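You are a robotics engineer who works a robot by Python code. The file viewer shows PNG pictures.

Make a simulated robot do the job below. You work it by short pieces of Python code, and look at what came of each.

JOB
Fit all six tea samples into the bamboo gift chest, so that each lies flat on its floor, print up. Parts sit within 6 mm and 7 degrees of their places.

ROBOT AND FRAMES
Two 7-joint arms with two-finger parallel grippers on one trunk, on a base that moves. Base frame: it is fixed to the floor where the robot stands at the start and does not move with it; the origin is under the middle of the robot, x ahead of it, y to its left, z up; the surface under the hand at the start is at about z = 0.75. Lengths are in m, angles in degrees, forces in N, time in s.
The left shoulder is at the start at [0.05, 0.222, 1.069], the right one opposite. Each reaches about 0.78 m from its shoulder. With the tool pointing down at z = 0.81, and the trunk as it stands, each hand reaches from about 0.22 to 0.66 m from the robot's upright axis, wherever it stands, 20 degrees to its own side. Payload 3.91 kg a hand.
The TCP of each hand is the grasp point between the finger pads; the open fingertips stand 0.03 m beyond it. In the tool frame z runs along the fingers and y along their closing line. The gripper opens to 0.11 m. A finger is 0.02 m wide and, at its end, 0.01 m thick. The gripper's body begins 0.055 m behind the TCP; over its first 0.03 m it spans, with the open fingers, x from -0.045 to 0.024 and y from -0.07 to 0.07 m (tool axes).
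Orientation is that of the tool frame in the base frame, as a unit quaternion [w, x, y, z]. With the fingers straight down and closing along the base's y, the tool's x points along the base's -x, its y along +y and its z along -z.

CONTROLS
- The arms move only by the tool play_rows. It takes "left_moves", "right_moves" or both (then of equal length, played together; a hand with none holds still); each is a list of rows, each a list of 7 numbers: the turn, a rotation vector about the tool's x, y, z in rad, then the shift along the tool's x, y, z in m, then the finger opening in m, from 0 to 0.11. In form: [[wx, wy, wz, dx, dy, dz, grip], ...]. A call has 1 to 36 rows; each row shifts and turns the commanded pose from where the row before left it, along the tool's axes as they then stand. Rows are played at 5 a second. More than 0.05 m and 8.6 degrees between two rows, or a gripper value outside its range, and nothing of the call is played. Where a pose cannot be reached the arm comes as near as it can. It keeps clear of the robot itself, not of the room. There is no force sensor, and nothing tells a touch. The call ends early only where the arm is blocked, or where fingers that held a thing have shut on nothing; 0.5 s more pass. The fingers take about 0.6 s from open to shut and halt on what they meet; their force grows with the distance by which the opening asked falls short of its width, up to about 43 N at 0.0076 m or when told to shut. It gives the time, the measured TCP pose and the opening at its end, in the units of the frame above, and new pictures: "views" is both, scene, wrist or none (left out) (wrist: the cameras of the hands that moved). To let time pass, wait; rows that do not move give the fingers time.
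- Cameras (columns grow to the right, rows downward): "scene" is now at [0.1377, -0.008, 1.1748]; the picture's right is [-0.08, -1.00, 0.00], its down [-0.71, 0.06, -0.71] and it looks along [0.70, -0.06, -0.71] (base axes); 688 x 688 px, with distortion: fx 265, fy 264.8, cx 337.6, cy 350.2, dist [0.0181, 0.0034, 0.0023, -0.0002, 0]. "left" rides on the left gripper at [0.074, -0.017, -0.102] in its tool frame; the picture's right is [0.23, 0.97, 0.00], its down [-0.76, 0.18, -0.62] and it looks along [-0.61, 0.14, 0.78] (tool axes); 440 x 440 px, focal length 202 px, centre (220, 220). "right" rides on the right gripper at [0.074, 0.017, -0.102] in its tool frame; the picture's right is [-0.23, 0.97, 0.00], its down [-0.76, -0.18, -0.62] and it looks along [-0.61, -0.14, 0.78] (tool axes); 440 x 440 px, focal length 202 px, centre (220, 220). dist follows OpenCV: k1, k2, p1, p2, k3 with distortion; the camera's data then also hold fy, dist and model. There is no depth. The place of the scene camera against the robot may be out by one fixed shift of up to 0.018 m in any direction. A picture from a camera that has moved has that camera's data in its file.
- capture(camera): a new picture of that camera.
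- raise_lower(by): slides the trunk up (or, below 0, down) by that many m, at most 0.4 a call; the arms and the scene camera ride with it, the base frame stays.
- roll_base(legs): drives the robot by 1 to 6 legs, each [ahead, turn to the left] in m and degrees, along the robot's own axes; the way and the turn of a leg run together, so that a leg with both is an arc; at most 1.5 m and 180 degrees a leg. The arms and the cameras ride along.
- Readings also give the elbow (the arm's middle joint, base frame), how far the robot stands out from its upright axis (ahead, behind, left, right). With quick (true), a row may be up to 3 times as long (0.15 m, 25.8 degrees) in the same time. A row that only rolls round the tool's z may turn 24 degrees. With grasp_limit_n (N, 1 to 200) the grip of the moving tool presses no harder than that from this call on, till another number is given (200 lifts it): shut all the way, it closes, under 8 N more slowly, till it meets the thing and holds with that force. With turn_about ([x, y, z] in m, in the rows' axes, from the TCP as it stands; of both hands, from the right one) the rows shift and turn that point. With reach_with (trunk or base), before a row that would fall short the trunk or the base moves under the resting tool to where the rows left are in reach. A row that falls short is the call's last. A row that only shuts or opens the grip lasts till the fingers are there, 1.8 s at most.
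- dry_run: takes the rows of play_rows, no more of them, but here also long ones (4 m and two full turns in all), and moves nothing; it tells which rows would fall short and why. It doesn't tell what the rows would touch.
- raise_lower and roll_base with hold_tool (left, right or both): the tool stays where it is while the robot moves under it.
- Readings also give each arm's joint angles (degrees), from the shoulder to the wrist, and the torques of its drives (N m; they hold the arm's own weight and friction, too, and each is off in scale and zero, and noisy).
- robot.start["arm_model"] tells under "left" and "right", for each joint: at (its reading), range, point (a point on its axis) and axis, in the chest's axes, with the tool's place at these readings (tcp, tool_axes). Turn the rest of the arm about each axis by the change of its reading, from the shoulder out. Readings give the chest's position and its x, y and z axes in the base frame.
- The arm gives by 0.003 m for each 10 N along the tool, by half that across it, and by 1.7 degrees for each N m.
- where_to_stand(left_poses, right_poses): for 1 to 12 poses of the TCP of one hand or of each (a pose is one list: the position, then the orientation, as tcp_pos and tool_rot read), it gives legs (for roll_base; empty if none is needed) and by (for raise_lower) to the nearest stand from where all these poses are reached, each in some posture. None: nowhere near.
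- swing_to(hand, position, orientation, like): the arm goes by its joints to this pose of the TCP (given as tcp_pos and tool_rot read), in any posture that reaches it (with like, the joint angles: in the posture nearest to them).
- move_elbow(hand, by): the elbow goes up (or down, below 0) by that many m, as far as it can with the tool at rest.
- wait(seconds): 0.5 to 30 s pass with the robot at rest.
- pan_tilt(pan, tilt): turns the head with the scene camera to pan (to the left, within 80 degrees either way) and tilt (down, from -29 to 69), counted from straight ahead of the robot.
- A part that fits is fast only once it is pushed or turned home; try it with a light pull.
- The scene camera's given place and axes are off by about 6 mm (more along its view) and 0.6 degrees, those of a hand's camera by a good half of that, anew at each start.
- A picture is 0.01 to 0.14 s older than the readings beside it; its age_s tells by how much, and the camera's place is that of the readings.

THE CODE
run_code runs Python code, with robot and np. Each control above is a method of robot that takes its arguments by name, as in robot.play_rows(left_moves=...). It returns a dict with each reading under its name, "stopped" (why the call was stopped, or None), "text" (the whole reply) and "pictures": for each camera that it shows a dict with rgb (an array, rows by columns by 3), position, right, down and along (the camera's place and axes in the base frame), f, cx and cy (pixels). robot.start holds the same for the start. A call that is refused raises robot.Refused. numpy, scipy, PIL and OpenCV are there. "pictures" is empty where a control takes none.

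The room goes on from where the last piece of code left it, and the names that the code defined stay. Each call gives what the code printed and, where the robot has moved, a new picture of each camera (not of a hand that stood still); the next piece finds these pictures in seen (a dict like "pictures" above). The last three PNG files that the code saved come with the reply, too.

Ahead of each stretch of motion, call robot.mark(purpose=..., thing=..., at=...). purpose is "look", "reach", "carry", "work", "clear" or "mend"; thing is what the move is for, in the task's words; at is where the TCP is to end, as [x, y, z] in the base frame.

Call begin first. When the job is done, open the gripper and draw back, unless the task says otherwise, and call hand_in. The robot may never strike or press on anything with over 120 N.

Request:
begin()

```text
The code runs in /workdir/runs/start0.
t: 0.0
left_tcp_pos: [0.4626, 0.0891, 1.0769]
left_tool_rot: [0.0, 0.001, 1.0, 0.0]
left_grip_width: 0.1102
left_joint angles: [113.0, 22.5, -86.2, 79.1, -70.9, 105.9, -119.9]
left_joint torques: [13.45, -0.02, 5.74, -1.36, -0.11, -0.33, -0.09]
left_elbow: [0.3118, 0.3171, 1.1809]
right_tcp_pos: [0.3774, -0.2723, 1.0281]
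right_tool_rot: [-0.001, 0.0, 1.0, 0.0]
right_grip_width: 0.1103
right_joint angles: [-20.5, 133.7, 30.3, 111.4, -51.0, 78.4, -143.1]
right_joint torques: [8.57, 5.59, 4.65, -3.18, 0.07, 0.08, 0.16]
right_elbow: [0.1408, -0.4298, 1.2632]
trunk travel left (down, up): [-0.311, 0.171]
robot x, y, heading: [0.0015, 0.0021, -0.2]
stands out: [0.51, 0.293, 0.381, 0.505]
chest position: [0.0007, 0.0006, 1.0694]
chest axes: [[1.0, 0.0, 0.0], [0.0, 1.0, 0.0], [0.0, 0.0, 1.0]]
head pan, tilt: [-4.7, 45.1]
at 0 s; pictures: scene, right, left
```

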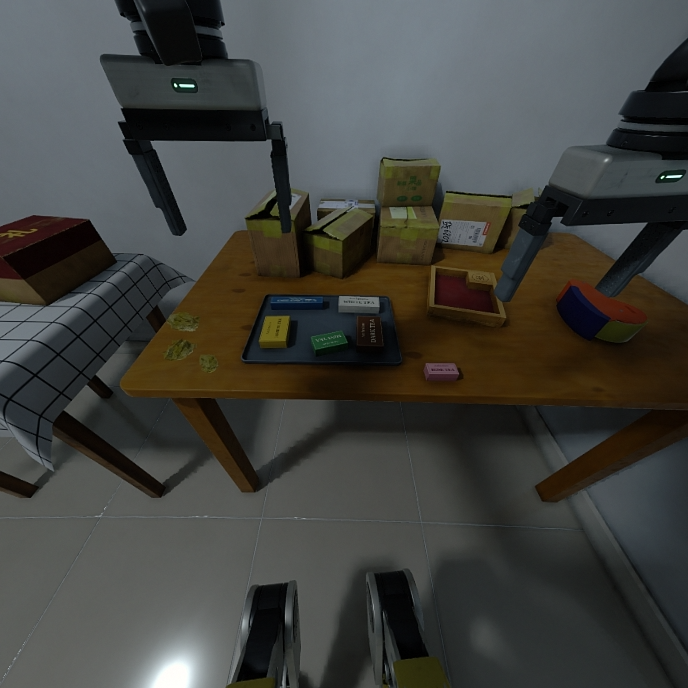

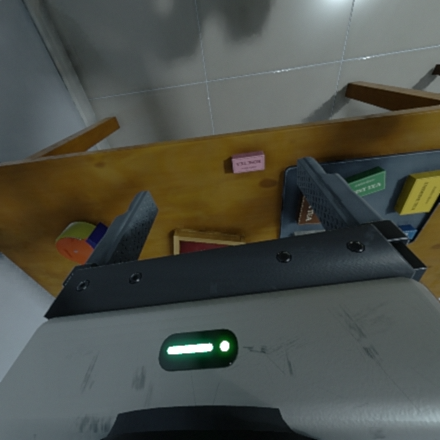

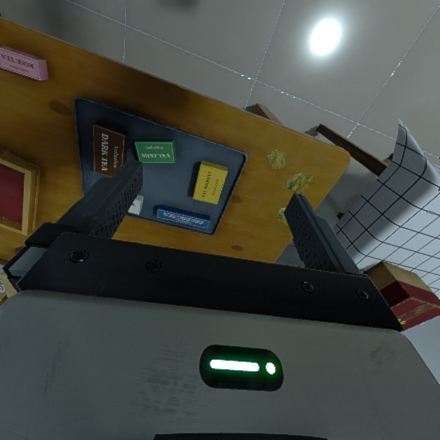

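```python
from PIL import Image
import cv2, json
S=robot.start
print(S.keys())
for k,p in S['pictures'].items():
    print(k,{a:b for a,b in p.items() if a!='rgb'})
def crop(p,box,sc,name):
    im=Image.fromarray(p['rgb'] if isinstance(p,dict) else p).crop(box)
    im=im.resize((int(im.width*sc),int(im.height*sc)),Image.BICUBIC); im.save(name)
crop(S['pictures']['scene'],(230,250,530,400),5,'a.png')
crop(S['pictures']['scene'],(415,250,525,340),10,'b.png')
print(S['arm_model'])
```

```text
dict_keys(['stopped', 'text', 't', 'left_tcp_pos', 'left_tool_rot', 'left_grip_width', 'left_joint angles', 'left_joint torques', 'left_elbow', 'right_tcp_pos', 'right_tool_rot', 'right_grip_width', 'right_joint angles', 'right_joint torques', 'right_elbow', 'trunk travel left (down, up)', 'robot x, y, heading', 'stands out', 'chest position', 'chest axes', 'head pan, tilt', 'pictures', 'arm_model'])
scene {'position': array([ 0.1377, -0.008 ,  1.1748]), 'right': array([-0.0816, -0.9967,  0.    ]), 'down': array([-0.7056,  0.0578, -0.7063]), 'along': array([ 0.7039, -0.0576, -0.708 ]), 'f': 265.0, 'cx': 337.6, 'cy': 350.2, 'fy': 264.8, 'dist': array([ 0.0181,  0.0034,  0.0023, -0.0002,  0.    ]), 'model': 'radial', 'age_s': 0.027}
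right {'position': array([ 0.3046, -0.2548,  1.1297]), 'right': array([2.291e-01, 9.734e-01, 8.000e-04]), 'down': array([ 0.7621, -0.1798,  0.6219]), 'along': array([ 0.6056, -0.1418, -0.7831]), 'f': 202.1, 'cx': 220.0, 'cy': 220.0, 'age_s': 0.016}
left {'position': array([0.3896, 0.0716, 1.178 ]), 'right': array([-2.281e-01,  9.736e-01,  1.000e-04]), 'down': array([0.7608, 0.1782, 0.6241]), 'along': array([ 0.6075,  0.1425, -0.7814]), 'f': 202.1, 'cx': 220.0, 'cy': 220.0, 'age_s': 0.023}
{'left': {'at': [113.02, 22.47, -86.22, 79.11, -70.87, 105.91, -119.92], 'range': [[-66.0, 170.0], [-23.0, 147.0], [-147.0, 147.0], [2.0, 144.0], [-164.0, 164.0], [-115.0, 115.0], [-172.0, 172.0]], 'point': [[0.05, 0.1578, 0.0], [0.05, 0.2222, 0.0], [0.1259, 0.2564, 0.0323], [0.3096, 0.3176, 0.1117], [0.3693, 0.2518, 0.1433], [0.4633, 0.0886, 0.1971], [0.4634, 0.0886, 0.1421]], 'axis': [[0.0, -1.0, 0.0], [-0.3911, 0.0, 0.9204], [-0.8505, -0.3823, -0.3614], [0.4134, -0.0609, -0.9085], [-0.4801, 0.8332, -0.2743], [0.8664, 0.4993, 0.0], [-0.0002, 0.0002, 1.0]], 'slides': [False, False, False, False, False, False, False], 'tcp': [0.4634, 0.0886, 0.0071], 'tool_axes': [[-1.0, -0.0005, -0.0002], [-0.0005, 1.0, -0.0002], [0.0002, -0.0002, -1.0]]}, 'right': {'at': [-20.53, 133.66, 30.26, 111.44, -51.04, 78.43, -143.11], 'range': [[-66.0, 170.0], [-23.0, 147.0], [-147.0, 147.0], [2.0, 144.0], [-164.0, 164.0], [-115.0, 115.0], [-172.0, 172.0]], 'point': [[0.05, -0.1578, 0.0], [0.05, -0.2222, 0.0], [0.0716, -0.2868, 0.0577], [0.1408, -0.4306, 0.1932], [0.2244, -0.3873, 0.187], [0.3778, -0.2721, 0.1477], [0.3778, -0.2721, 0.0927]], 'axis': [[0.0, -1.0, 0.0], [-0.9365, 0.0, 0.3507], [0.2421, -0.7234, 0.6465], [-0.2527, 0.5963, 0.7619], [0.7834, 0.5883, -0.2006], [-0.6005, 0.7997, 0.0003], [-0.0002,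 0.0002, -1.0]], 'slides': [False, False, False, False, False, False, False], 'tcp': [0.3777, -0.272, -0.0423], 'tool_axes': [[-1.0, -0.0001, 0.0002], [-0.0001, 1.0, 0.0002], [-0.0002, 0.0002, -1.0]]}}
at 0 s; pictures: a.png, b.png
```

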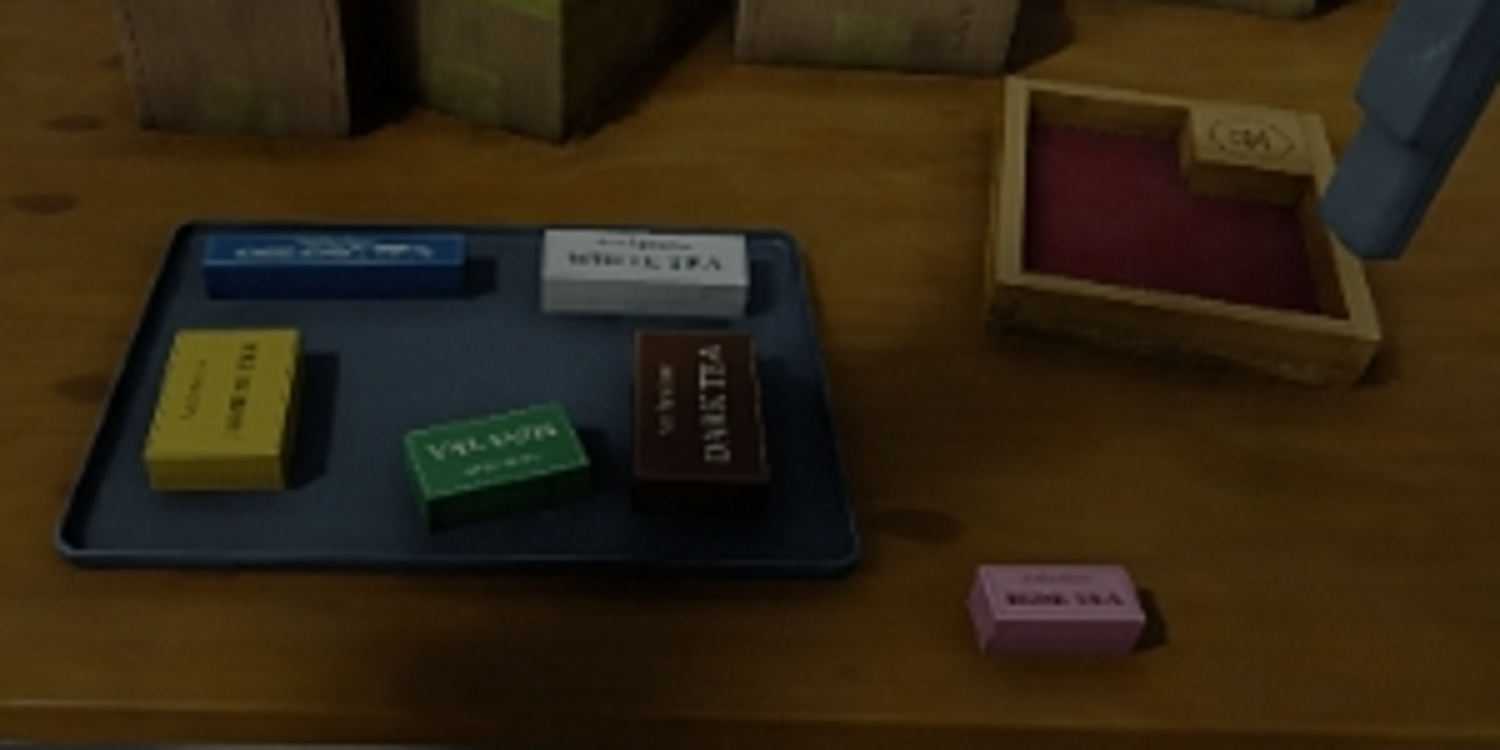

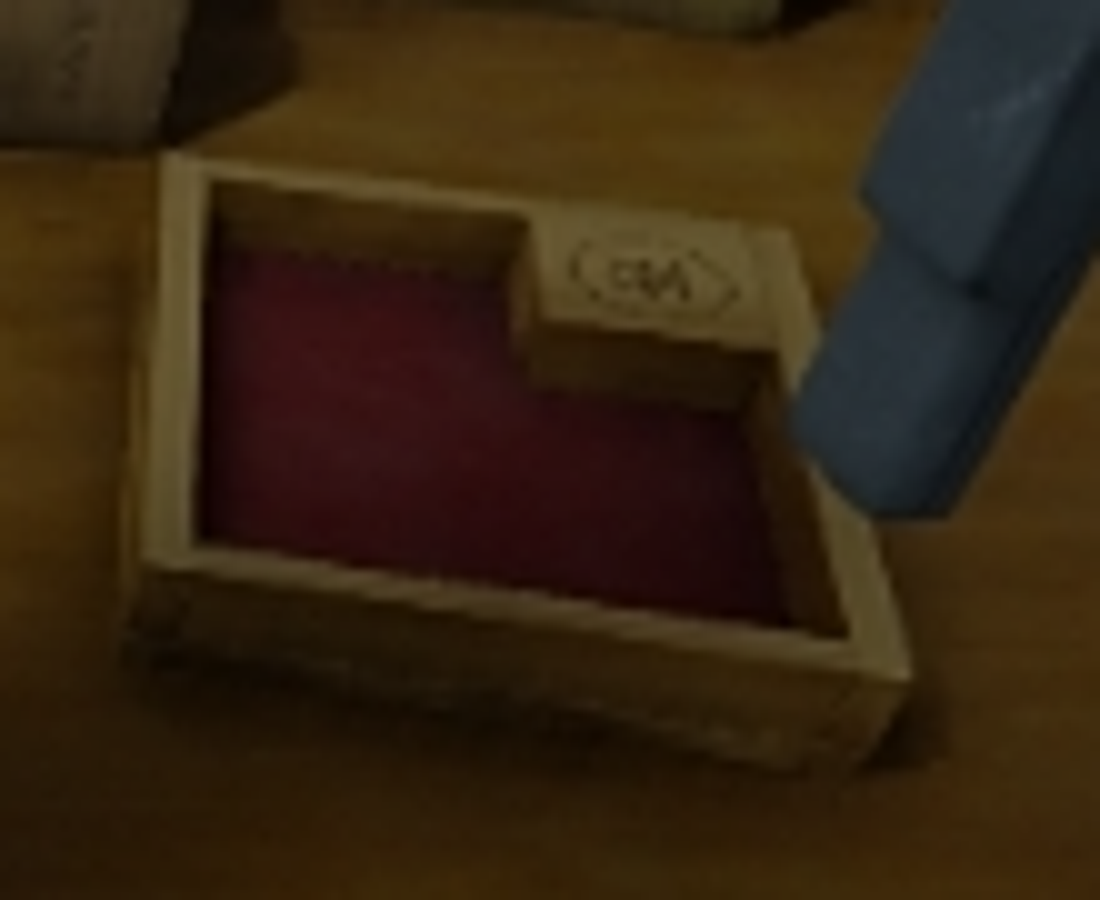

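```python
def avgcap(cam,n=6):
    ps=[robot.capture(camera=cam)['pictures'][cam] for i in range(n)]
    p=dict(ps[-1]); p['rgbf']=np.mean([q['rgb'].astype(float) for q in ps],0); p['rgb']=np.clip(p['rgbf']+.5,0,255).astype(np.uint8)
    return p
def proj(p,X):
    X=np.asarray(X,float); d=X-p['position']
    x=d@p['right']; y=d@p['down']; z=d@p['along']
    x=x/z;y=y/z
    if 'dist' in p:
        k1,k2,p1,p2,k3=p['dist']; r2=x*x+y*y; q=1+k1*r2+k2*r2**2+k3*r2**3
        x,y=x*q+2*p1*x*y+p2*(r2+2*x*x), y*q+p1*(r2+2*y*y)+2*p2*x*y
    return np.stack([p['f']*x+p['cx'],p.get('fy',p['f'])*y+p['cy']],-1)
def ray(p,uv):
    uv=np.asarray(uv,float).reshape(-1,2)
    if 'dist' in p:
        K=np.array([[p['f'],0,p['cx']],[0,p['fy'],p['cy']],[0,0,1]])
        n=cv2.undistortPoints(uv.reshape(-1,1,2),K,np.array(p['dist'])).reshape(-1,2)
    else: n=(uv-[p['cx'],p['cy']])/p['f']
    return n[:,:1]*p['right']+n[:,1:]*p['down']+p['along']
def back(p,uv,z):
    r=ray(p,uv); return p['position']+r*((z-p['position'][2])/r[:,2:])
def gam(a,g=0.6): return (255*(np.clip(a,0,255)/255.)**g).astype(np.uint8)
def ortho(p,z,x0,x1,y0,y1,res,name,g=0.65,grid=0.01):
    xs=np.arange(x1,x0,-res); ys=np.arange(y1,y0,-res)
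    X=np.stack(np.broadcast_arrays(xs[:,None],ys[None,:],z),-1)
    uv=proj(p,X).astype(np.float32)
    src=p.get('rgbf',p['rgb']).astype(np.float32)
    im=gam(cv2.remap(src,uv[...,0],uv[...,1],cv2.INTER_CUBIC),g).copy()
    for x in np.arange(np.ceil(x0/.02)*.02,x1,.02):
        r=int(round((x1-x)/res)); cv2.line(im,(0,r),(10,r),(255,255,255)); cv2.putText(im,'%.2f'%x,(12,r+4),0,0.4,(255,255,255))
    for y in np.arange(np.ceil(y0/.02)*.02,y1,.02):
        c=int(round((y1-y)/res)); cv2.line(im,(c,0),(c,10),(255,255,255)); cv2.putText(im,'%.2f'%y,(c-15,22),0,0.4,(255,255,255))
    Image.fromarray(im).save(name); return im
def zoom(p,box,sc,name,g=0.65,polys=(),cols=None):
    src=p.get('rgbf',p['rgb']).astype(np.float32)
    u0,v0,u1,v1=box
    us=u0+np.arange(int((u1-u0)*sc))/sc; vs=v0+np.arange(int((v1-v0)*sc))/sc
    U,V=np.meshgrid(us,vs)
    im=gam(cv2.remap(src,U.astype(np.float32),V.astype(np.float32),cv2.INTER_CUBIC),g).copy()
    for i,P in enumerate(polys):
        uv=(proj(p,P)-[u0,v0])*sc
        cv2.polylines(im,[np.round(uv*16).astype(np.int32)],len(P)>2,(0,255,255) if cols is None else cols[i],1,cv2.LINE_AA,4)
    Image.fromarray(im).save(name); return im
S0=avgcap('scene',10); L0=avgcap('left',8); R0=avgcap('right',8)
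ortho(S0,0.77,0.42,0.78,-0.40,0.16,0.0004,'a.png')
ortho(L0,0.77,0.42,0.78,-0.40,0.16,0.0004,'b.png')
ortho(R0,0.77,0.42,0.78,-0.40,0.16,0.0004,'c.png')
```

```text
at 0 s; pictures: a.png, b.png, c.png
```

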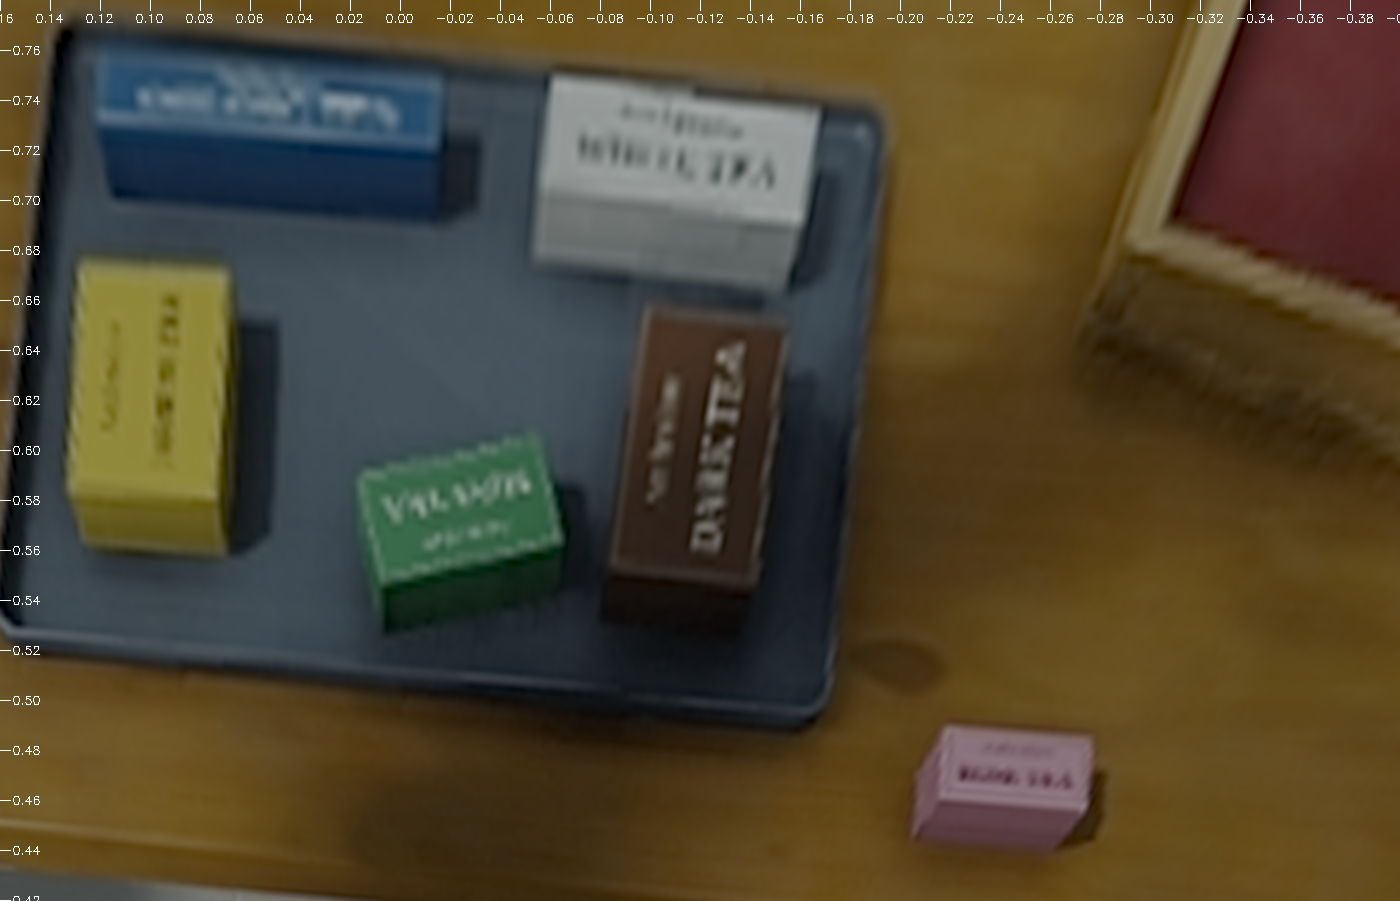

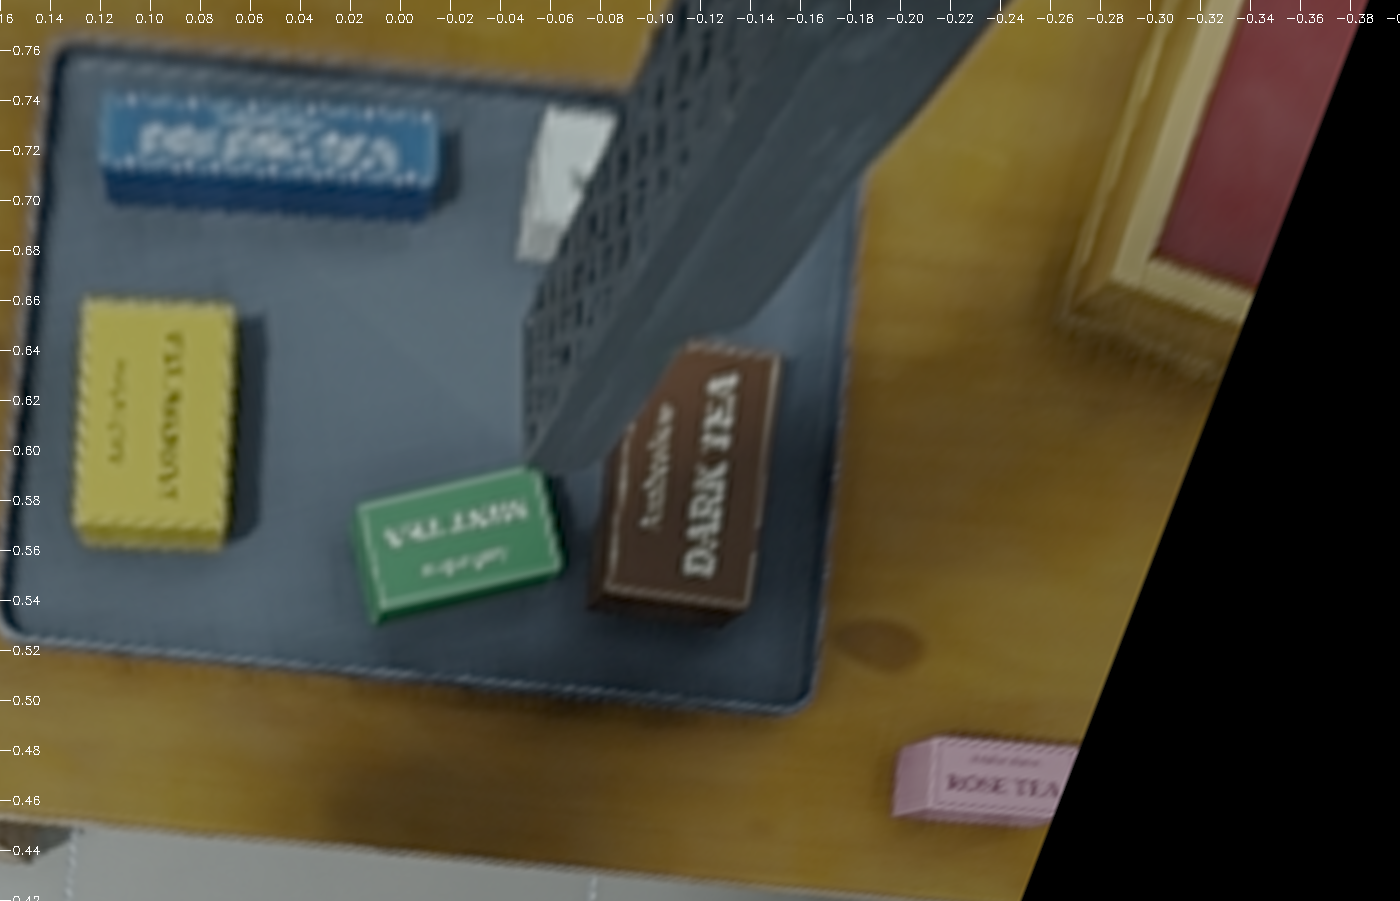

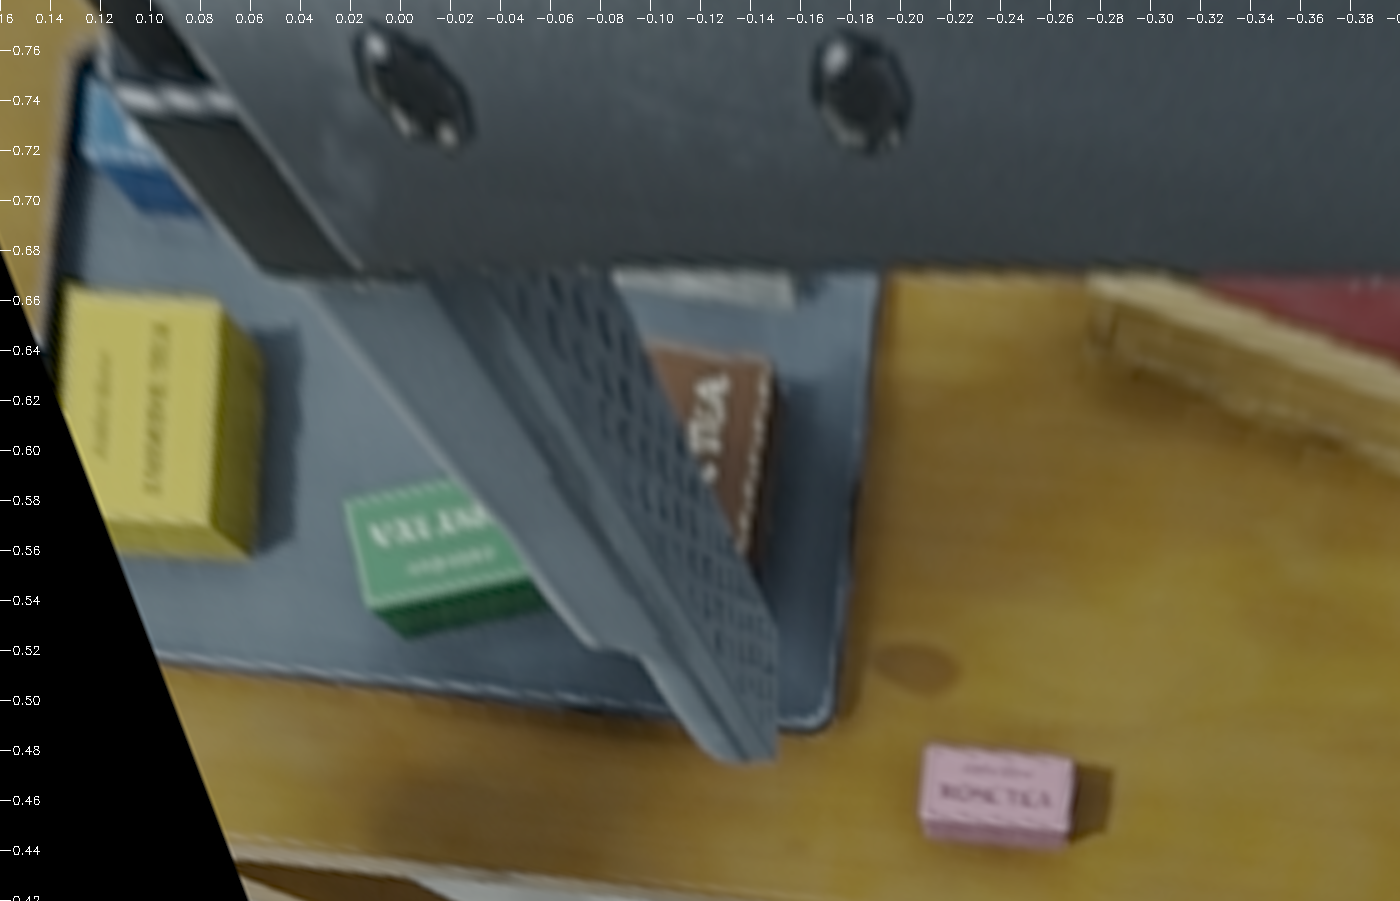

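```python
ortho(S0,0.80,0.52,0.88,-0.60,-0.20,0.0003,'a.png')
zoom(S0,(420,255,520,335),14,'b.png')
zoom(L0,(0,130,70,250),9,'c.png')
```

```text
at 0 s; pictures: a.png, b.png, c.png
```

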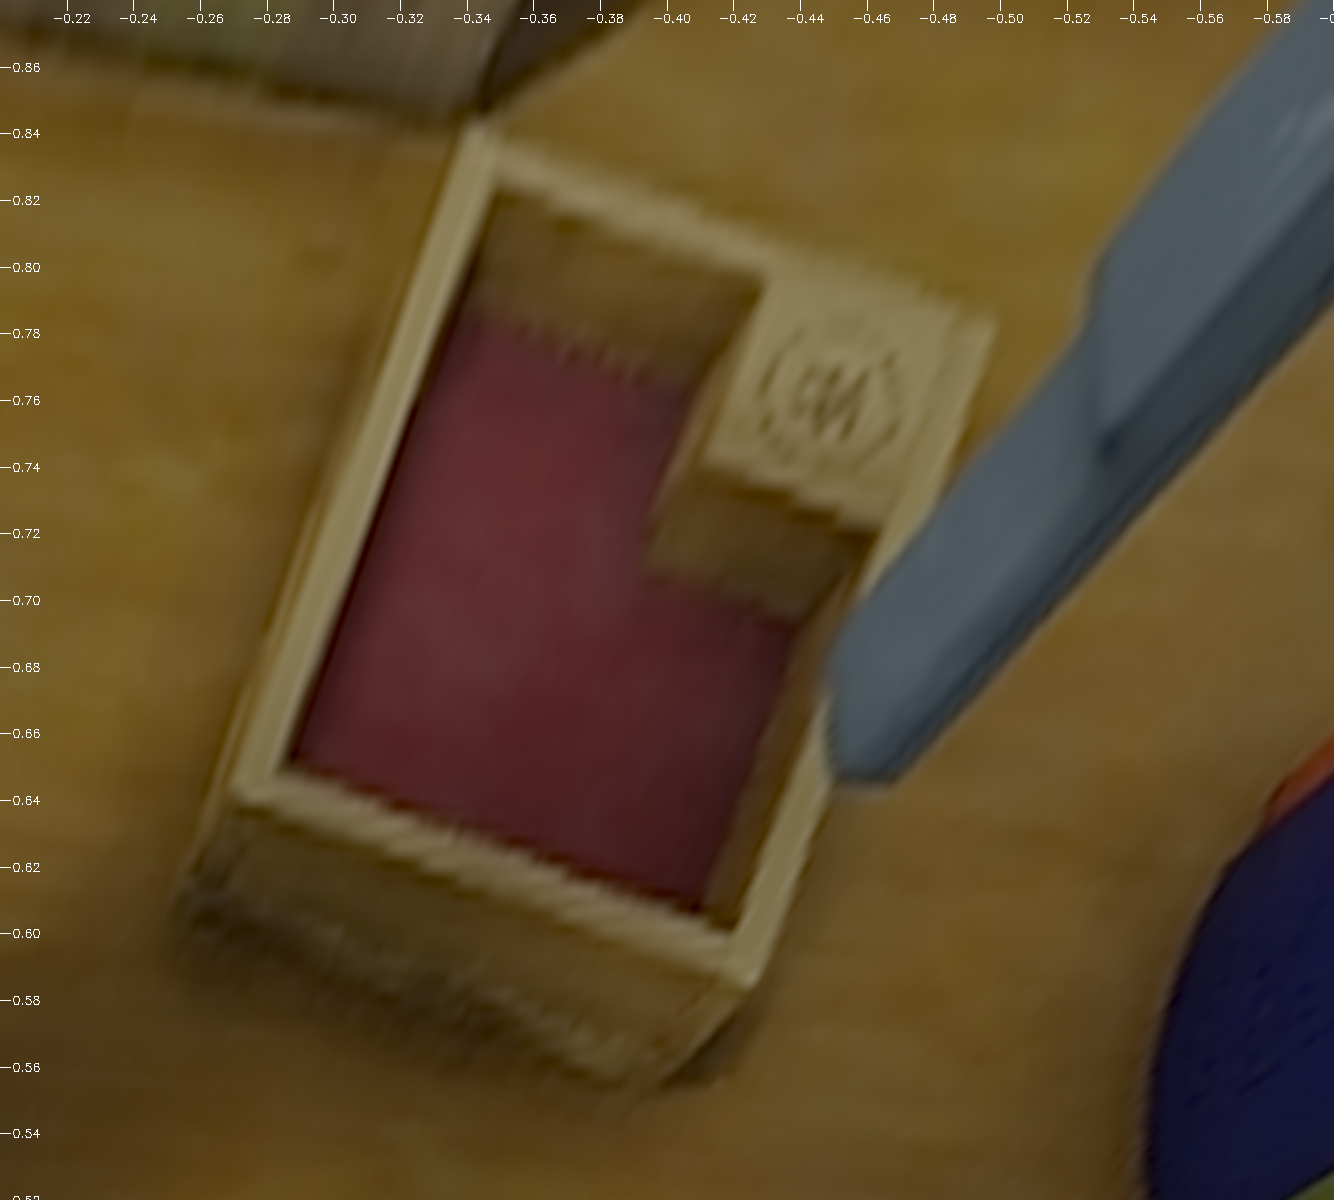

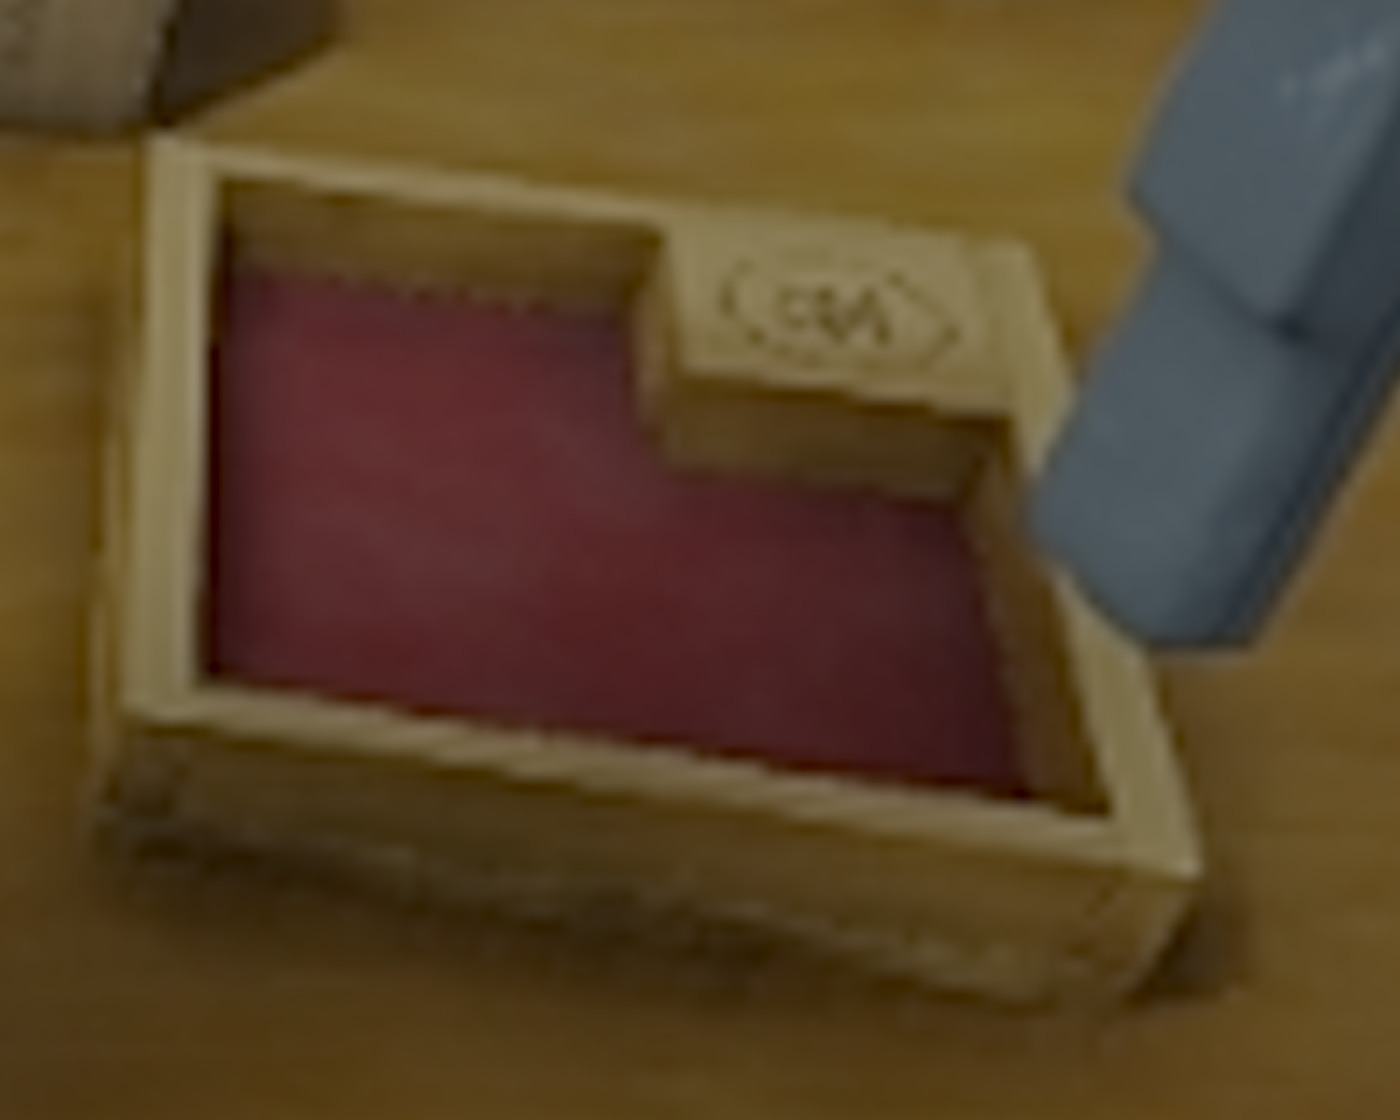

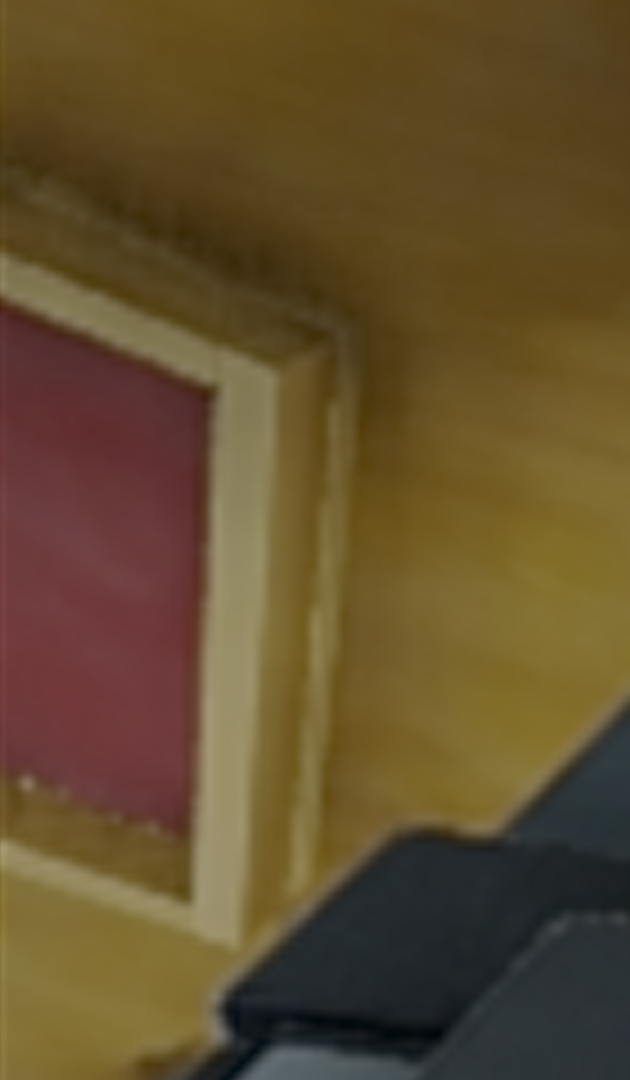

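```python
from scipy.optimize import least_squares
from scipy.spatial.transform import Rotation as Ro
def o2p(p,c,r): return proj(p,[0.78-r*0.0004,0.16-c*0.0004,0.77])
# box corners: 0 far-left,1 far-right,2 near-right,3 near-left (top); 4..7 bottom.  box: x,y,yaw,a(along x),b(along y)
obs=[]
def add(cam,p,name,d):
    for i,(c,r) in d.items(): obs.append((cam,name,i,o2p(p,c,r)))
add(0,S0,'yellow',{0:(78,259),1:(233,266),2:(220,499),3:(66,492),7:(83,549),6:(228,556)})
add(0,S0,'green',{0:(357,471),1:(541,432),2:(566,542),3:(383,583),7:(385,634),6:(560,595)})
add(0,S0,'dark',{0:(646,305),1:(791,320),2:(757,587),3:(609,573),7:(600,622),6:(740,636)})
add(0,S0,'white',{0:(552,73),1:(822,107),2:(801,223),3:(537,190),7:(532,261),6:(784,292)})
add(0,S0,'blue',{0:(96,50),1:(444,72),2:(442,145),3:(97,125),7:(111,198),6:(440,220)})
add(0,S0,'pink',{0:(944,726),1:(1094,736),2:(1089,811),3:(937,800),7:(911,841),6:(1053,851),4:(919,770)})
add(1,L0,'yellow',{0:(83,296),1:(238,304),2:(226,533),3:(72,526),7:(84,547),6:(222,552)})
add(1,L0,'green',{0:(356,504),1:(539,463),2:(566,573),3:(380,614),7:(373,626)})
add(1,L0,'dark',{1:(782,353),2:(750,611),3:(605,598),7:(587,608),6:(724,626)})
add(1,L0,'blue',{0:(102,90),1:(441,111),2:(437,187),3:(99,166),7:(108,203),6:(426,222)})
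add(1,L0,'white',{0:(547,104),7:(517,259)})
add(1,L0,'pink',{0:(932,736),3:(925,818),7:(893,815),4:(899,748)})
add(2,R0,'yellow',{1:(220,298),2:(210,527),6:(252,560),5:(263,350)})
add(2,R0,'green',{0:(344,499),3:(367,609),7:(410,638)})
add(2,R0,'dark',{1:(774,358)})
add(2,R0,'pink',{0:(925,744),1:(1075,756),2:(1072,832),3:(920,820),7:(924,837),6:(1068,848)})
add(0,S0,'knot',{0:(897,662)});add(1,L0,'knot',{0:(877,645)});add(2,R0,'knot',{0:(916,668)})
for i,(c,r) in {0:(152,135),1:(1025,243),2:(1202,877),3:(127,715),4:(219,178),5:(662,230),6:(686,368),7:(1008,420),8:(1113,822),9:(196,683),11:(632,318),12:(660,472),13:(958,508)}.items():
    obs.append((0,'chest',i,np.array([420+c/14,255+r/14])))
for i,(c,r) in {3:(280,370),9:(218,388),0:(238,950),4:(192,907)}.items(): obs.append((1,'chest',i,np.array([c/9,130+r/9])))
names=['yellow','green','dark','white','blue','pink']
def R2(a): return np.array([[np.cos(a),-np.sin(a)],[np.sin(a),np.cos(a)]])
def boxpts(b,z0,H):
    x,y,t,a,bb=b; c=np.array([[a,bb],[a,-bb],[-a,-bb],[-a,bb]])/2@R2(t).T+[x,y]
    return np.vstack([np.c_[c,[z0+H]*4],np.c_[c,[z0]*4]])
def chestpts(c):
    x,y,t,A,B,w,ba,bb,zt,zf=c; a=A/2;b=B/2
    out=[[a+w,b+w],[a+w,-b-w],[-a-w,-b-w],[-a-w,b+w]]
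    inn=[[a,b],[a,-b+bb],[a-ba,-b+bb],[a-ba,-b],[-a,-b],[-a,b]]
    P=np.array(out+inn+inn)@R2(t).T+[x,y]
    return np.c_[P,[zt]*10+[zf]*6]
def adj(p,d):
    # d: shift (cam axes) and rotvec (cam axes)
    q=dict(p); M=np.c_[p['right'],p['down'],p['along']]
    q['position']=p['position']+M@d[:3]; M2=M@Ro.from_rotvec(d[3:6]).as_matrix()
    q['right'],q['down'],q['along']=M2.T; return q
x0=np.r_[[.61,.097,0,.09,.06],[.56,-.02,.2,.045,.075],[.585,-.115,-.1,.1,.06],[.7,-.1,-.1,.045,.1],[.72,.05,0,.03,.13],[.46,-.24,0,.03,.06],
  [.71,-.38,-.33,.185,.14,.01,.055,.055,.8,.77],[.755,.758,.025],[.52,-.2],np.zeros(18)]
def unpack(x):
    B={n:x[5*i:5*i+5] for i,n in enumerate(names)}; C=x[30:40]; zt,ztr,H=x[40:43]
    P={n:boxpts(B[n],zt if n=='pink' else ztr,H) for n in names}; P['chest']=chestpts(C); P['knot']=np.array([[x[43],x[44],zt]])
    return B,C,P
def res(x):
    B,C,P=unpack(x); cams=[adj(p,x[45+6*i:51+6*i]) for i,p in enumerate([S0,L0,R0])]
    r=[(proj(cams[c],P[n][i])-uv)/0.4 for c,n,i,uv in obs]
    sg=np.r_[[.008]*3,[.007]*3,[.002]*3,[.004]*3,[.002]*3,[.004]*3]
    return np.r_[np.concatenate(r),x[45:]/sg]
s=least_squares(res,x0,loss='soft_l1'); X0=s.x
sd=np.sqrt(np.diag(np.linalg.inv(s.jac.T@s.jac)))
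np.set_printoptions(precision=4,suppress=True,linewidth=150)
B,C,P=unpack(X0)
for n in names: print(n,B[n])
print(C,sd[30:40]); print(X0[40:45],sd[40:45]); print(X0[45:].reshape(3,6)); print(np.std(s.fun))
```

```text
yellow [ 0.6097  0.0979 -0.0487  0.0897  0.0594]
green [ 0.561  -0.0232  0.2165  0.0438  0.0734]
dark [ 0.5855 -0.1153 -0.1285  0.1025  0.0572]
white [ 0.7005 -0.1063 -0.1297  0.0462  0.1037]
blue [ 0.7185  0.0513 -0.0609  0.0289  0.1336]
pink [ 0.4648 -0.2401 -0.0719  0.0297  0.0595]
[ 0.7329 -0.3956 -0.3466  0.1947  0.1497  0.0124  0.0605  0.0584  0.7779  0.7568] [0.0057 0.0043 0.0052 0.0028 0.0019 0.0005 0.002  0.0011 0.0051 0.0054]
[ 0.7502  0.7543  0.0204  0.5249 -0.2033] [0.005  0.0049 0.0005 0.0031 0.0022]
[[-0.001   0.0059  0.0056 -0.0019  0.0002 -0.0031]
 [ 0.0001  0.0001 -0.0005  0.0031 -0.0011  0.0055]
 [-0.      0.0002  0.0002 -0.0006 -0.0006 -0.0062]]
0.8358062095236679
at 0 s; pictures: none, as the robot has not moved
```

```python
pcs={'yellow':(6,4),'green':(5,3),'dark':(7,4),'white':(7,3),'blue':(9,2),'pink':(4,2)}
G=np.full((13,10),'.'); G[9:,6:]='#'
sols=[]
def rec(left,pl):
    if not left: sols.append((dict(pl),G.copy())); return
    u,v=np.argwhere(G=='.')[0]
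    for n in left:
        for a,b in (pcs[n],pcs[n][::-1]):
            if u+a<=13 and v+b<=10 and (G[u:u+a,v:v+b]=='.').all():
                G[u:u+a,v:v+b]=n[0]; pl[n]=(u,v,a,b); rec([m for m in left if m!=n],pl); G[u:u+a,v:v+b]='.'; del pl[n]
rec(list(pcs),{})
print(len(sols))
for r in range(12,-1,-1): print('   '.join(''.join(g[r]) for _,g in sols))
Sa=adj(S0,X0[45:51])
print('table edge',back(Sa,[[125,390],[300,393],[500,398],[680,402]],0.75))
print('wall',back(Sa,[[525,410],[688,645]],0)); print('legs',back(Sa,[[250,492],[548,502],[160,497]],0))
print('boxes behind',back(Sa,[[260,276],[300,277],[342,278],[378,263],[431,265],[492,253]],0.75))
print('round',back(Sa,[[560,318],[590,340],[630,342]],0.75))
```

```text
1
bbyyyy####
bbyyyy####
bbyyyy####
bbyyyy####
bbyyyypppp
bbyyyypppp
bbgggggwww
bbgggggwww
bbgggggwww
dddddddwww
dddddddwww
dddddddwww
dddddddwww
table edge [[ 0.476   0.371   0.75  ]
 [ 0.4411  0.0398  0.75  ]
 [ 0.4016 -0.3337  0.75  ]
 [ 0.3729 -0.6487  0.75  ]]
wall [[ 0.7989 -1.0093  0.    ]
 [ 0.036  -1.0073  0.    ]]
legs [[ 0.5192  0.3135  0.    ]
 [ 0.3975 -0.8561  0.    ]
 [ 0.5332  0.6634 -0.    ]]
boxes behind [[ 0.8885  0.1705  0.75  ]
 [ 0.8736  0.0485  0.75  ]
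 [ 0.8582 -0.0788  0.75  ]
 [ 0.9443 -0.2058  0.75  ]
 [ 0.9172 -0.375   0.75  ]
 [ 0.984  -0.6123  0.75  ]]
round [[ 0.6218 -0.6033  0.75  ]
 [ 0.5402 -0.616   0.75  ]
 [ 0.5276 -0.6972  0.75  ]]
at 0 s; pictures: none, as the robot has not moved
```

```python
def Tof(st,h='right'):
    q=st[h+'_tool_rot']; return np.array(st[h+'_tcp_pos'],float),Ro.from_quat([q[1],q[2],q[3],q[0]]).as_matrix()
st0=robot.capture(camera='right'); print(st0['text']); print(st0.keys())
p,Rm=Tof(S)
def tw(X,p,Rm): return np.asarray(X)@Rm.T+p
polys=[tw([[.01,s*.055,-.02],[.01,s*.055,.03],[-.01,s*.055,.03],[-.01,s*.055,-.02]],p,Rm) for s in(1,-1)]
zoom(R0,(95,175,175,265),12,'a.png',polys=polys); zoom(R0,(280,145,380,235),12,'b.png',polys=polys)
zoom(S0,(480,190,688,320),7,'c.png',polys=polys)
print(S['right_tcp_pos'],S['right_tool_rot'],R0['position'])
```

```text
taken
dict_keys(['stopped', 'text', 'taken', 'pictures'])
[0.3774, -0.2723, 1.0281] [-0.001, 0.0, 1.0, 0.0] [ 0.3046 -0.2548  1.1297]
at 0 s; pictures: a.png, b.png, c.png
```

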